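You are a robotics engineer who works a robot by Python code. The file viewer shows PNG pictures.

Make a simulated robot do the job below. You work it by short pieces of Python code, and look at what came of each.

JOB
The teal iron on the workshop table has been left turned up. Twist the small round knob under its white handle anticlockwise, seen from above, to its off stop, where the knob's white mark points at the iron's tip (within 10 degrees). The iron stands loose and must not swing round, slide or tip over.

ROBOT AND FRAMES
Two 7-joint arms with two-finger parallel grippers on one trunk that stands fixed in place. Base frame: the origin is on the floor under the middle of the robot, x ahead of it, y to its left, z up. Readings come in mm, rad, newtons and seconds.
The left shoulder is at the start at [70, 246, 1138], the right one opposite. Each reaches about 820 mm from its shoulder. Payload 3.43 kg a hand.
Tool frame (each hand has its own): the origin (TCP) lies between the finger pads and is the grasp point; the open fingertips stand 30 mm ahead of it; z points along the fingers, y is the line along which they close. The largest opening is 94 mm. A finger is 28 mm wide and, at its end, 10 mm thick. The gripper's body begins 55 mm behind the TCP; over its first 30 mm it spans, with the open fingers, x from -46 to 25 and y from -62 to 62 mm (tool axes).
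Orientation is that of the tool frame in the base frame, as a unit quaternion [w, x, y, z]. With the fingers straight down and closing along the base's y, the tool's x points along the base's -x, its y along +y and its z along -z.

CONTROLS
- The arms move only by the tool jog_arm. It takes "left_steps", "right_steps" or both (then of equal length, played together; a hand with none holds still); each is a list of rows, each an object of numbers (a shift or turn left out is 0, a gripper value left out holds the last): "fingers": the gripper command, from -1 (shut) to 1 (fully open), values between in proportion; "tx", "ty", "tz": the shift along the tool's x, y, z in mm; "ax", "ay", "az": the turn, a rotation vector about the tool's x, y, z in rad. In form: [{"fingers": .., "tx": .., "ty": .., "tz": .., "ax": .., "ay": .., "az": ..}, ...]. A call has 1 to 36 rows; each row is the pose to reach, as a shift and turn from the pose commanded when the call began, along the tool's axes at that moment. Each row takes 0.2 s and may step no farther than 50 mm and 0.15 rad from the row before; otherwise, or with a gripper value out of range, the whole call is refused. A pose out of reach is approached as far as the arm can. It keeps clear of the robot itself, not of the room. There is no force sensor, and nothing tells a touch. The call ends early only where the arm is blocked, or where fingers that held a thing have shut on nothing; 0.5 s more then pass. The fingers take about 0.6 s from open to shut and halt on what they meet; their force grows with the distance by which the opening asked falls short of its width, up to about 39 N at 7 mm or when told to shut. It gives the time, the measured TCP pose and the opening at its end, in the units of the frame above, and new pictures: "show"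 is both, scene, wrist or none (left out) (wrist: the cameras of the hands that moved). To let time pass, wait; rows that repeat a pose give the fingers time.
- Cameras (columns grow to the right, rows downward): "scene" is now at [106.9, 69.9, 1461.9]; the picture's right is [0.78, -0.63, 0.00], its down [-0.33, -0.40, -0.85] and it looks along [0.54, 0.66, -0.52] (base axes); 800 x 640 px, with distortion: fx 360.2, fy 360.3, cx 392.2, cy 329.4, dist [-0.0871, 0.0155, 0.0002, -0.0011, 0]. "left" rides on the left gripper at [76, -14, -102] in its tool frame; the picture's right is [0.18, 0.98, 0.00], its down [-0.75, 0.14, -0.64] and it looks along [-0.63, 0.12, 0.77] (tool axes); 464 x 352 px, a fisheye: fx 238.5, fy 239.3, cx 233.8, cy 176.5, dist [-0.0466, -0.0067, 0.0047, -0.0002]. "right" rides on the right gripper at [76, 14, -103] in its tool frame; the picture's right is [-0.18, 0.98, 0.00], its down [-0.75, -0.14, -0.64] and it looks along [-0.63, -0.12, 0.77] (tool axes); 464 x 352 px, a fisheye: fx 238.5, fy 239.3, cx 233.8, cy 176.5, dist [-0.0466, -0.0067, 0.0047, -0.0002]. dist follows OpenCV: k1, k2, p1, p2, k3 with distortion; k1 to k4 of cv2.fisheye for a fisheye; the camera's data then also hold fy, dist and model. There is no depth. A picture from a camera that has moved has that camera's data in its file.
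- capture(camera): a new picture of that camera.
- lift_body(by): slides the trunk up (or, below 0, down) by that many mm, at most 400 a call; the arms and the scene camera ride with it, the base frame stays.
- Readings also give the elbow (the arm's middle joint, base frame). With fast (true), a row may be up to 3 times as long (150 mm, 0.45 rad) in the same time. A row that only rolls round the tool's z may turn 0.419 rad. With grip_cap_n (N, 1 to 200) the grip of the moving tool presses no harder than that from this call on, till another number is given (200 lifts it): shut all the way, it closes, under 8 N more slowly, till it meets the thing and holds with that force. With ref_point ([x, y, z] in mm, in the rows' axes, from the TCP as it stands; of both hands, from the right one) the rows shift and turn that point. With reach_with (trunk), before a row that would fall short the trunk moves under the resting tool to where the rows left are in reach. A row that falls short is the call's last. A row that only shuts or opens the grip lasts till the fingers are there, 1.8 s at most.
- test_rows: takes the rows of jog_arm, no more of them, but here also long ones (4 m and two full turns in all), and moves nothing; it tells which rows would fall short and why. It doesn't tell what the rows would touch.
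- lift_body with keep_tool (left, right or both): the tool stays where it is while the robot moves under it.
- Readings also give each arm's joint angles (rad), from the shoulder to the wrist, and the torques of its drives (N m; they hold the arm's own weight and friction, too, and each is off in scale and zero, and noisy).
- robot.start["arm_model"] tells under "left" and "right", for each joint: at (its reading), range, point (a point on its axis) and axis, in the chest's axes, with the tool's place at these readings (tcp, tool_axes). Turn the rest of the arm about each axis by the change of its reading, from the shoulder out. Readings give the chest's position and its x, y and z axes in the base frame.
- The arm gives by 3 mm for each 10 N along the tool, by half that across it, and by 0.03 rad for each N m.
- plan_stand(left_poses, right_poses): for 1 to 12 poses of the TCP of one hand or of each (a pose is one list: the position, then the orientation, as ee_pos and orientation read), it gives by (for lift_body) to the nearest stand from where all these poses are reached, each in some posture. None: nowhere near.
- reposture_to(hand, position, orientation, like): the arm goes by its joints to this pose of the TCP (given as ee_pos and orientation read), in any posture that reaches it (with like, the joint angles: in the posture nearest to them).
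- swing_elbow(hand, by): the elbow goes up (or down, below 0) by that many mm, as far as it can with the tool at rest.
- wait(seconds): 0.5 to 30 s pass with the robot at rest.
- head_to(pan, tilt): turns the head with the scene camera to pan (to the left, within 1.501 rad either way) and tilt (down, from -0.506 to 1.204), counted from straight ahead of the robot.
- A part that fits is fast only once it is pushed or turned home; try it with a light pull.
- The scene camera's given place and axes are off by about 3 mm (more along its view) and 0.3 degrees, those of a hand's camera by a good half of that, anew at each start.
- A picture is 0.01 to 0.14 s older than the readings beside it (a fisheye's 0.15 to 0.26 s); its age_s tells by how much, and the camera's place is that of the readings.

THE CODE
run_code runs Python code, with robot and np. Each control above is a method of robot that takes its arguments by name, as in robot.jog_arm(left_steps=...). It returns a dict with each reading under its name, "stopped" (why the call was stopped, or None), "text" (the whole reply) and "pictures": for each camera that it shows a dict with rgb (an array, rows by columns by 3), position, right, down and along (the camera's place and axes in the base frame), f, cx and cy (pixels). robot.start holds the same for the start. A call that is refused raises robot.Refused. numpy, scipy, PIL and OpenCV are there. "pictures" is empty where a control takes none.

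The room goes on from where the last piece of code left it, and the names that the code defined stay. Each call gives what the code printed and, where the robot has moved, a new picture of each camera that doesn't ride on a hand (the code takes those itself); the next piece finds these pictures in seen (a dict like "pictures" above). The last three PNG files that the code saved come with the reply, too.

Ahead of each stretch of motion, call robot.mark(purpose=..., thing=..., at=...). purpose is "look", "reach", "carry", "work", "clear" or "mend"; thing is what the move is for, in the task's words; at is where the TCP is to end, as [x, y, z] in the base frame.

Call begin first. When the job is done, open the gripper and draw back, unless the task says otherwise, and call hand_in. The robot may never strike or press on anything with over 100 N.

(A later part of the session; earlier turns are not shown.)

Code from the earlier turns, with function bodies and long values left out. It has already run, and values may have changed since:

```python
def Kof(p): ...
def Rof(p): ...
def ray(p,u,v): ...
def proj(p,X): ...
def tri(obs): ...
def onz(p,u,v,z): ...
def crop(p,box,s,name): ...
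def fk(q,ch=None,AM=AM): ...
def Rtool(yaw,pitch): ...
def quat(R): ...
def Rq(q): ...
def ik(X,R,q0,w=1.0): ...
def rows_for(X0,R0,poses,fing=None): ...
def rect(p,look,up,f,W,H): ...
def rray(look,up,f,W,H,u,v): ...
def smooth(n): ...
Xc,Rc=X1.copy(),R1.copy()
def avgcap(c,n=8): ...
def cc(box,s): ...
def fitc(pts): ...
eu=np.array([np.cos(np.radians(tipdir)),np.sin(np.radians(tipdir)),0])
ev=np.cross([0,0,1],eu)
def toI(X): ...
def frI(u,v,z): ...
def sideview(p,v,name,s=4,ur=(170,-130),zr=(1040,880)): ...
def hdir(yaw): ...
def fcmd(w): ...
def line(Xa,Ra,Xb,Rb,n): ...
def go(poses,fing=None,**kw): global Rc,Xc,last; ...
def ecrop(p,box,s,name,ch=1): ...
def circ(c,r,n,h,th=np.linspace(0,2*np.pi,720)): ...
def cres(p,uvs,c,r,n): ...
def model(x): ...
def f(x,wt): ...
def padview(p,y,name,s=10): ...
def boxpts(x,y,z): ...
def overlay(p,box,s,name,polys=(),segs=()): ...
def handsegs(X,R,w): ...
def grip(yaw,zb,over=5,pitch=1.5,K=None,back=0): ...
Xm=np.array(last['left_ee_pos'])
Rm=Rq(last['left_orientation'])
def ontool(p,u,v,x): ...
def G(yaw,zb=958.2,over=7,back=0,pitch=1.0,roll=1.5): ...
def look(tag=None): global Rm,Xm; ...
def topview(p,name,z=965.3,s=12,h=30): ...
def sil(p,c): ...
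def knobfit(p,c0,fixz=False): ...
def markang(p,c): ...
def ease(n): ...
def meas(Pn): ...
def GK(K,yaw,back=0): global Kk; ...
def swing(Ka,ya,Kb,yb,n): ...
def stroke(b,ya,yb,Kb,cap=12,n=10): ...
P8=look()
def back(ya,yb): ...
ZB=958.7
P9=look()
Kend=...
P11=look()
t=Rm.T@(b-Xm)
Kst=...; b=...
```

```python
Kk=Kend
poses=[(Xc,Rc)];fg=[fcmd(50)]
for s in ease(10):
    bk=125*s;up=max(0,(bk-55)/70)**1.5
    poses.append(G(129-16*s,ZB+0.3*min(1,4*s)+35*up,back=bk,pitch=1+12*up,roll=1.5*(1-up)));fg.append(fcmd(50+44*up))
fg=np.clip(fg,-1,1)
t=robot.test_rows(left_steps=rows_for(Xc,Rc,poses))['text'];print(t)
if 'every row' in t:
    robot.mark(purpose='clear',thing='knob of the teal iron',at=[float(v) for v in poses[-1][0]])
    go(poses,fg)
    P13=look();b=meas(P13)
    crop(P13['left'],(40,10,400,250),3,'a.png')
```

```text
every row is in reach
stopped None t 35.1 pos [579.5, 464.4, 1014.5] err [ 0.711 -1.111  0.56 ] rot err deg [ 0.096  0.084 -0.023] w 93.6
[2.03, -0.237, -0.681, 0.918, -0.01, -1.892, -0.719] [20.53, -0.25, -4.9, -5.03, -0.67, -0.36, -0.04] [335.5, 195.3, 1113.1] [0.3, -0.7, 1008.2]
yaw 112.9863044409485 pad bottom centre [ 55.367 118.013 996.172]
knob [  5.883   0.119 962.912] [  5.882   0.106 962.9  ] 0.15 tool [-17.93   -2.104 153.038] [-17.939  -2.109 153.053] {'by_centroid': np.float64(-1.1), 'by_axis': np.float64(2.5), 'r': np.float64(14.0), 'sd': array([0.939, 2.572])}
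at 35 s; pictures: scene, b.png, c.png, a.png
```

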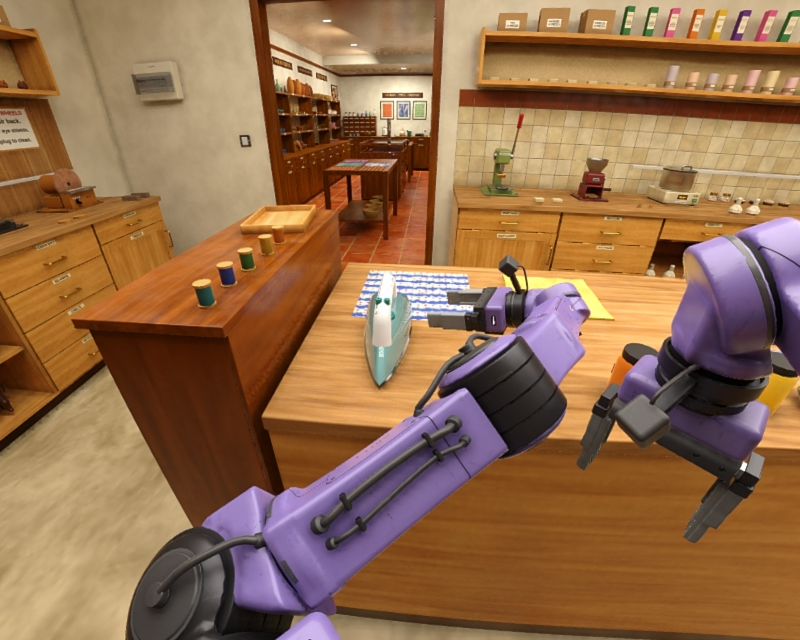

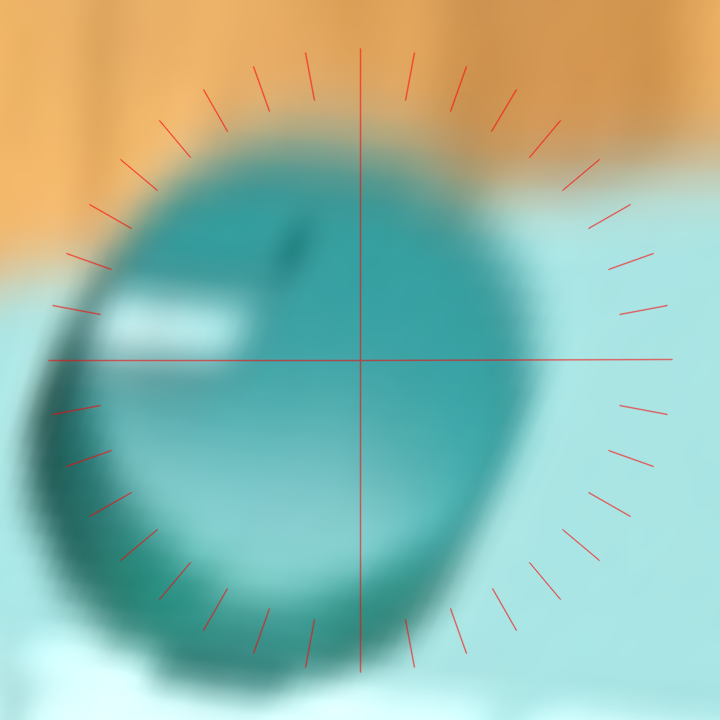

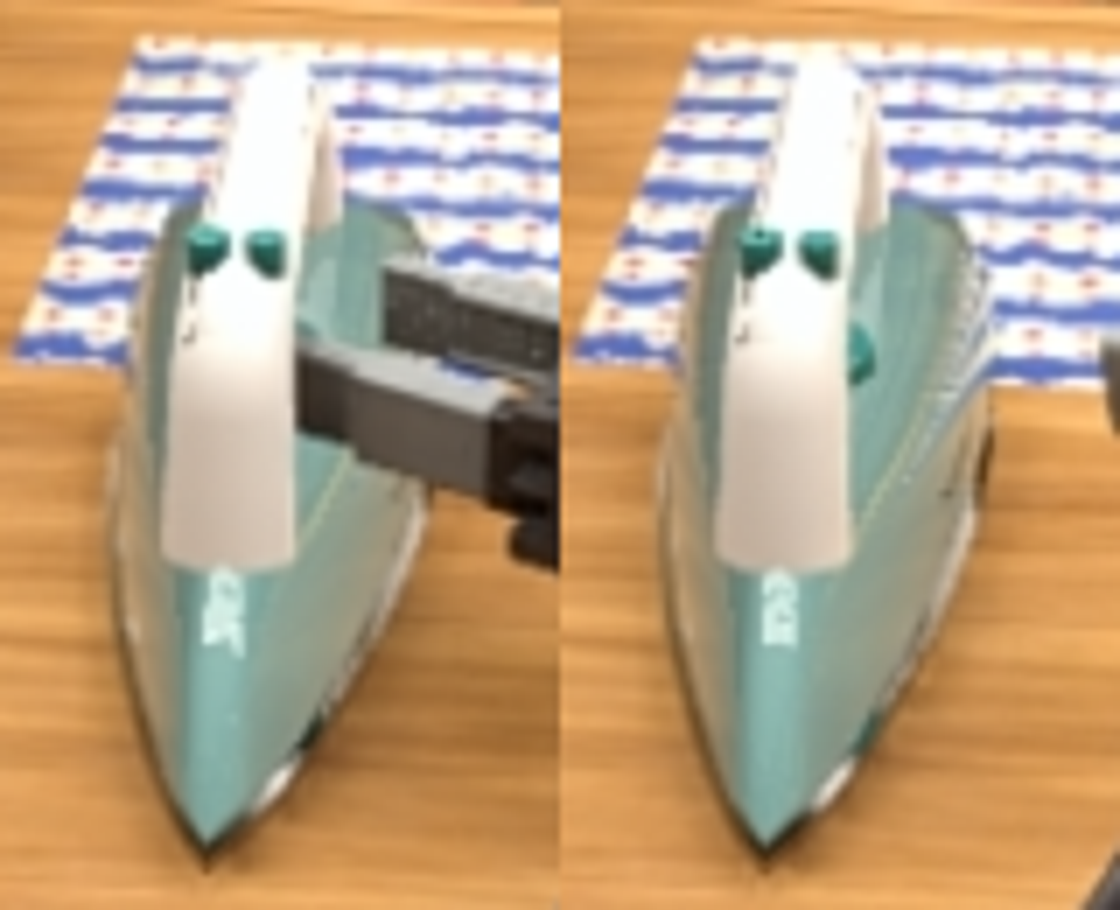

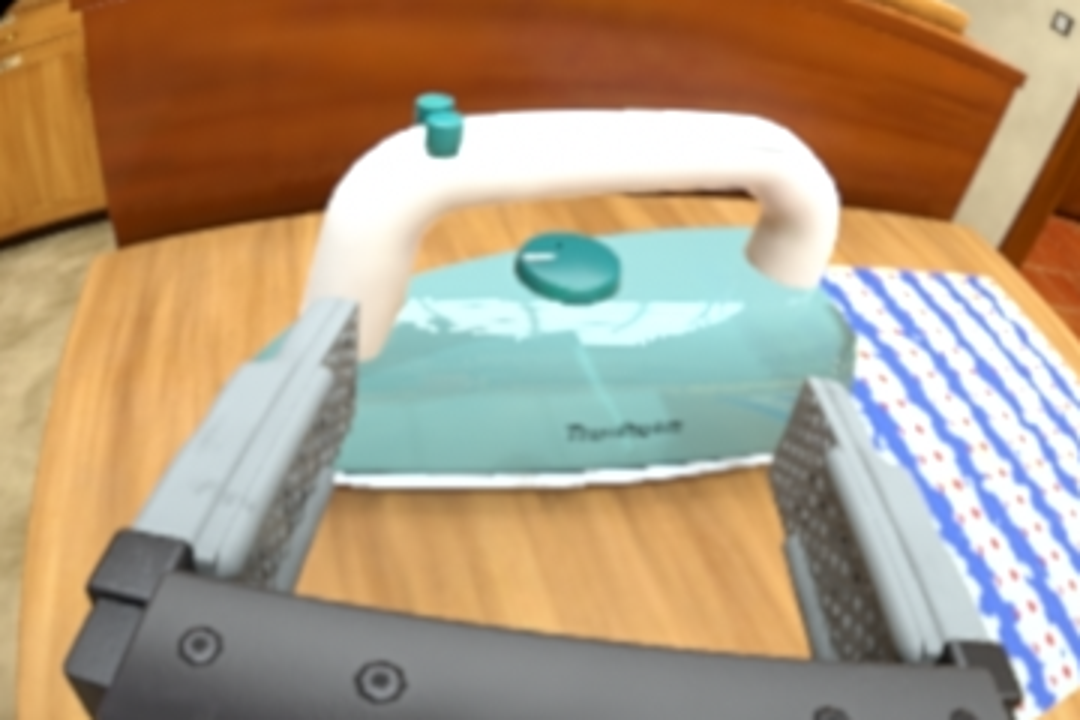

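Request:
hand_in()

```text
Handed in.
```

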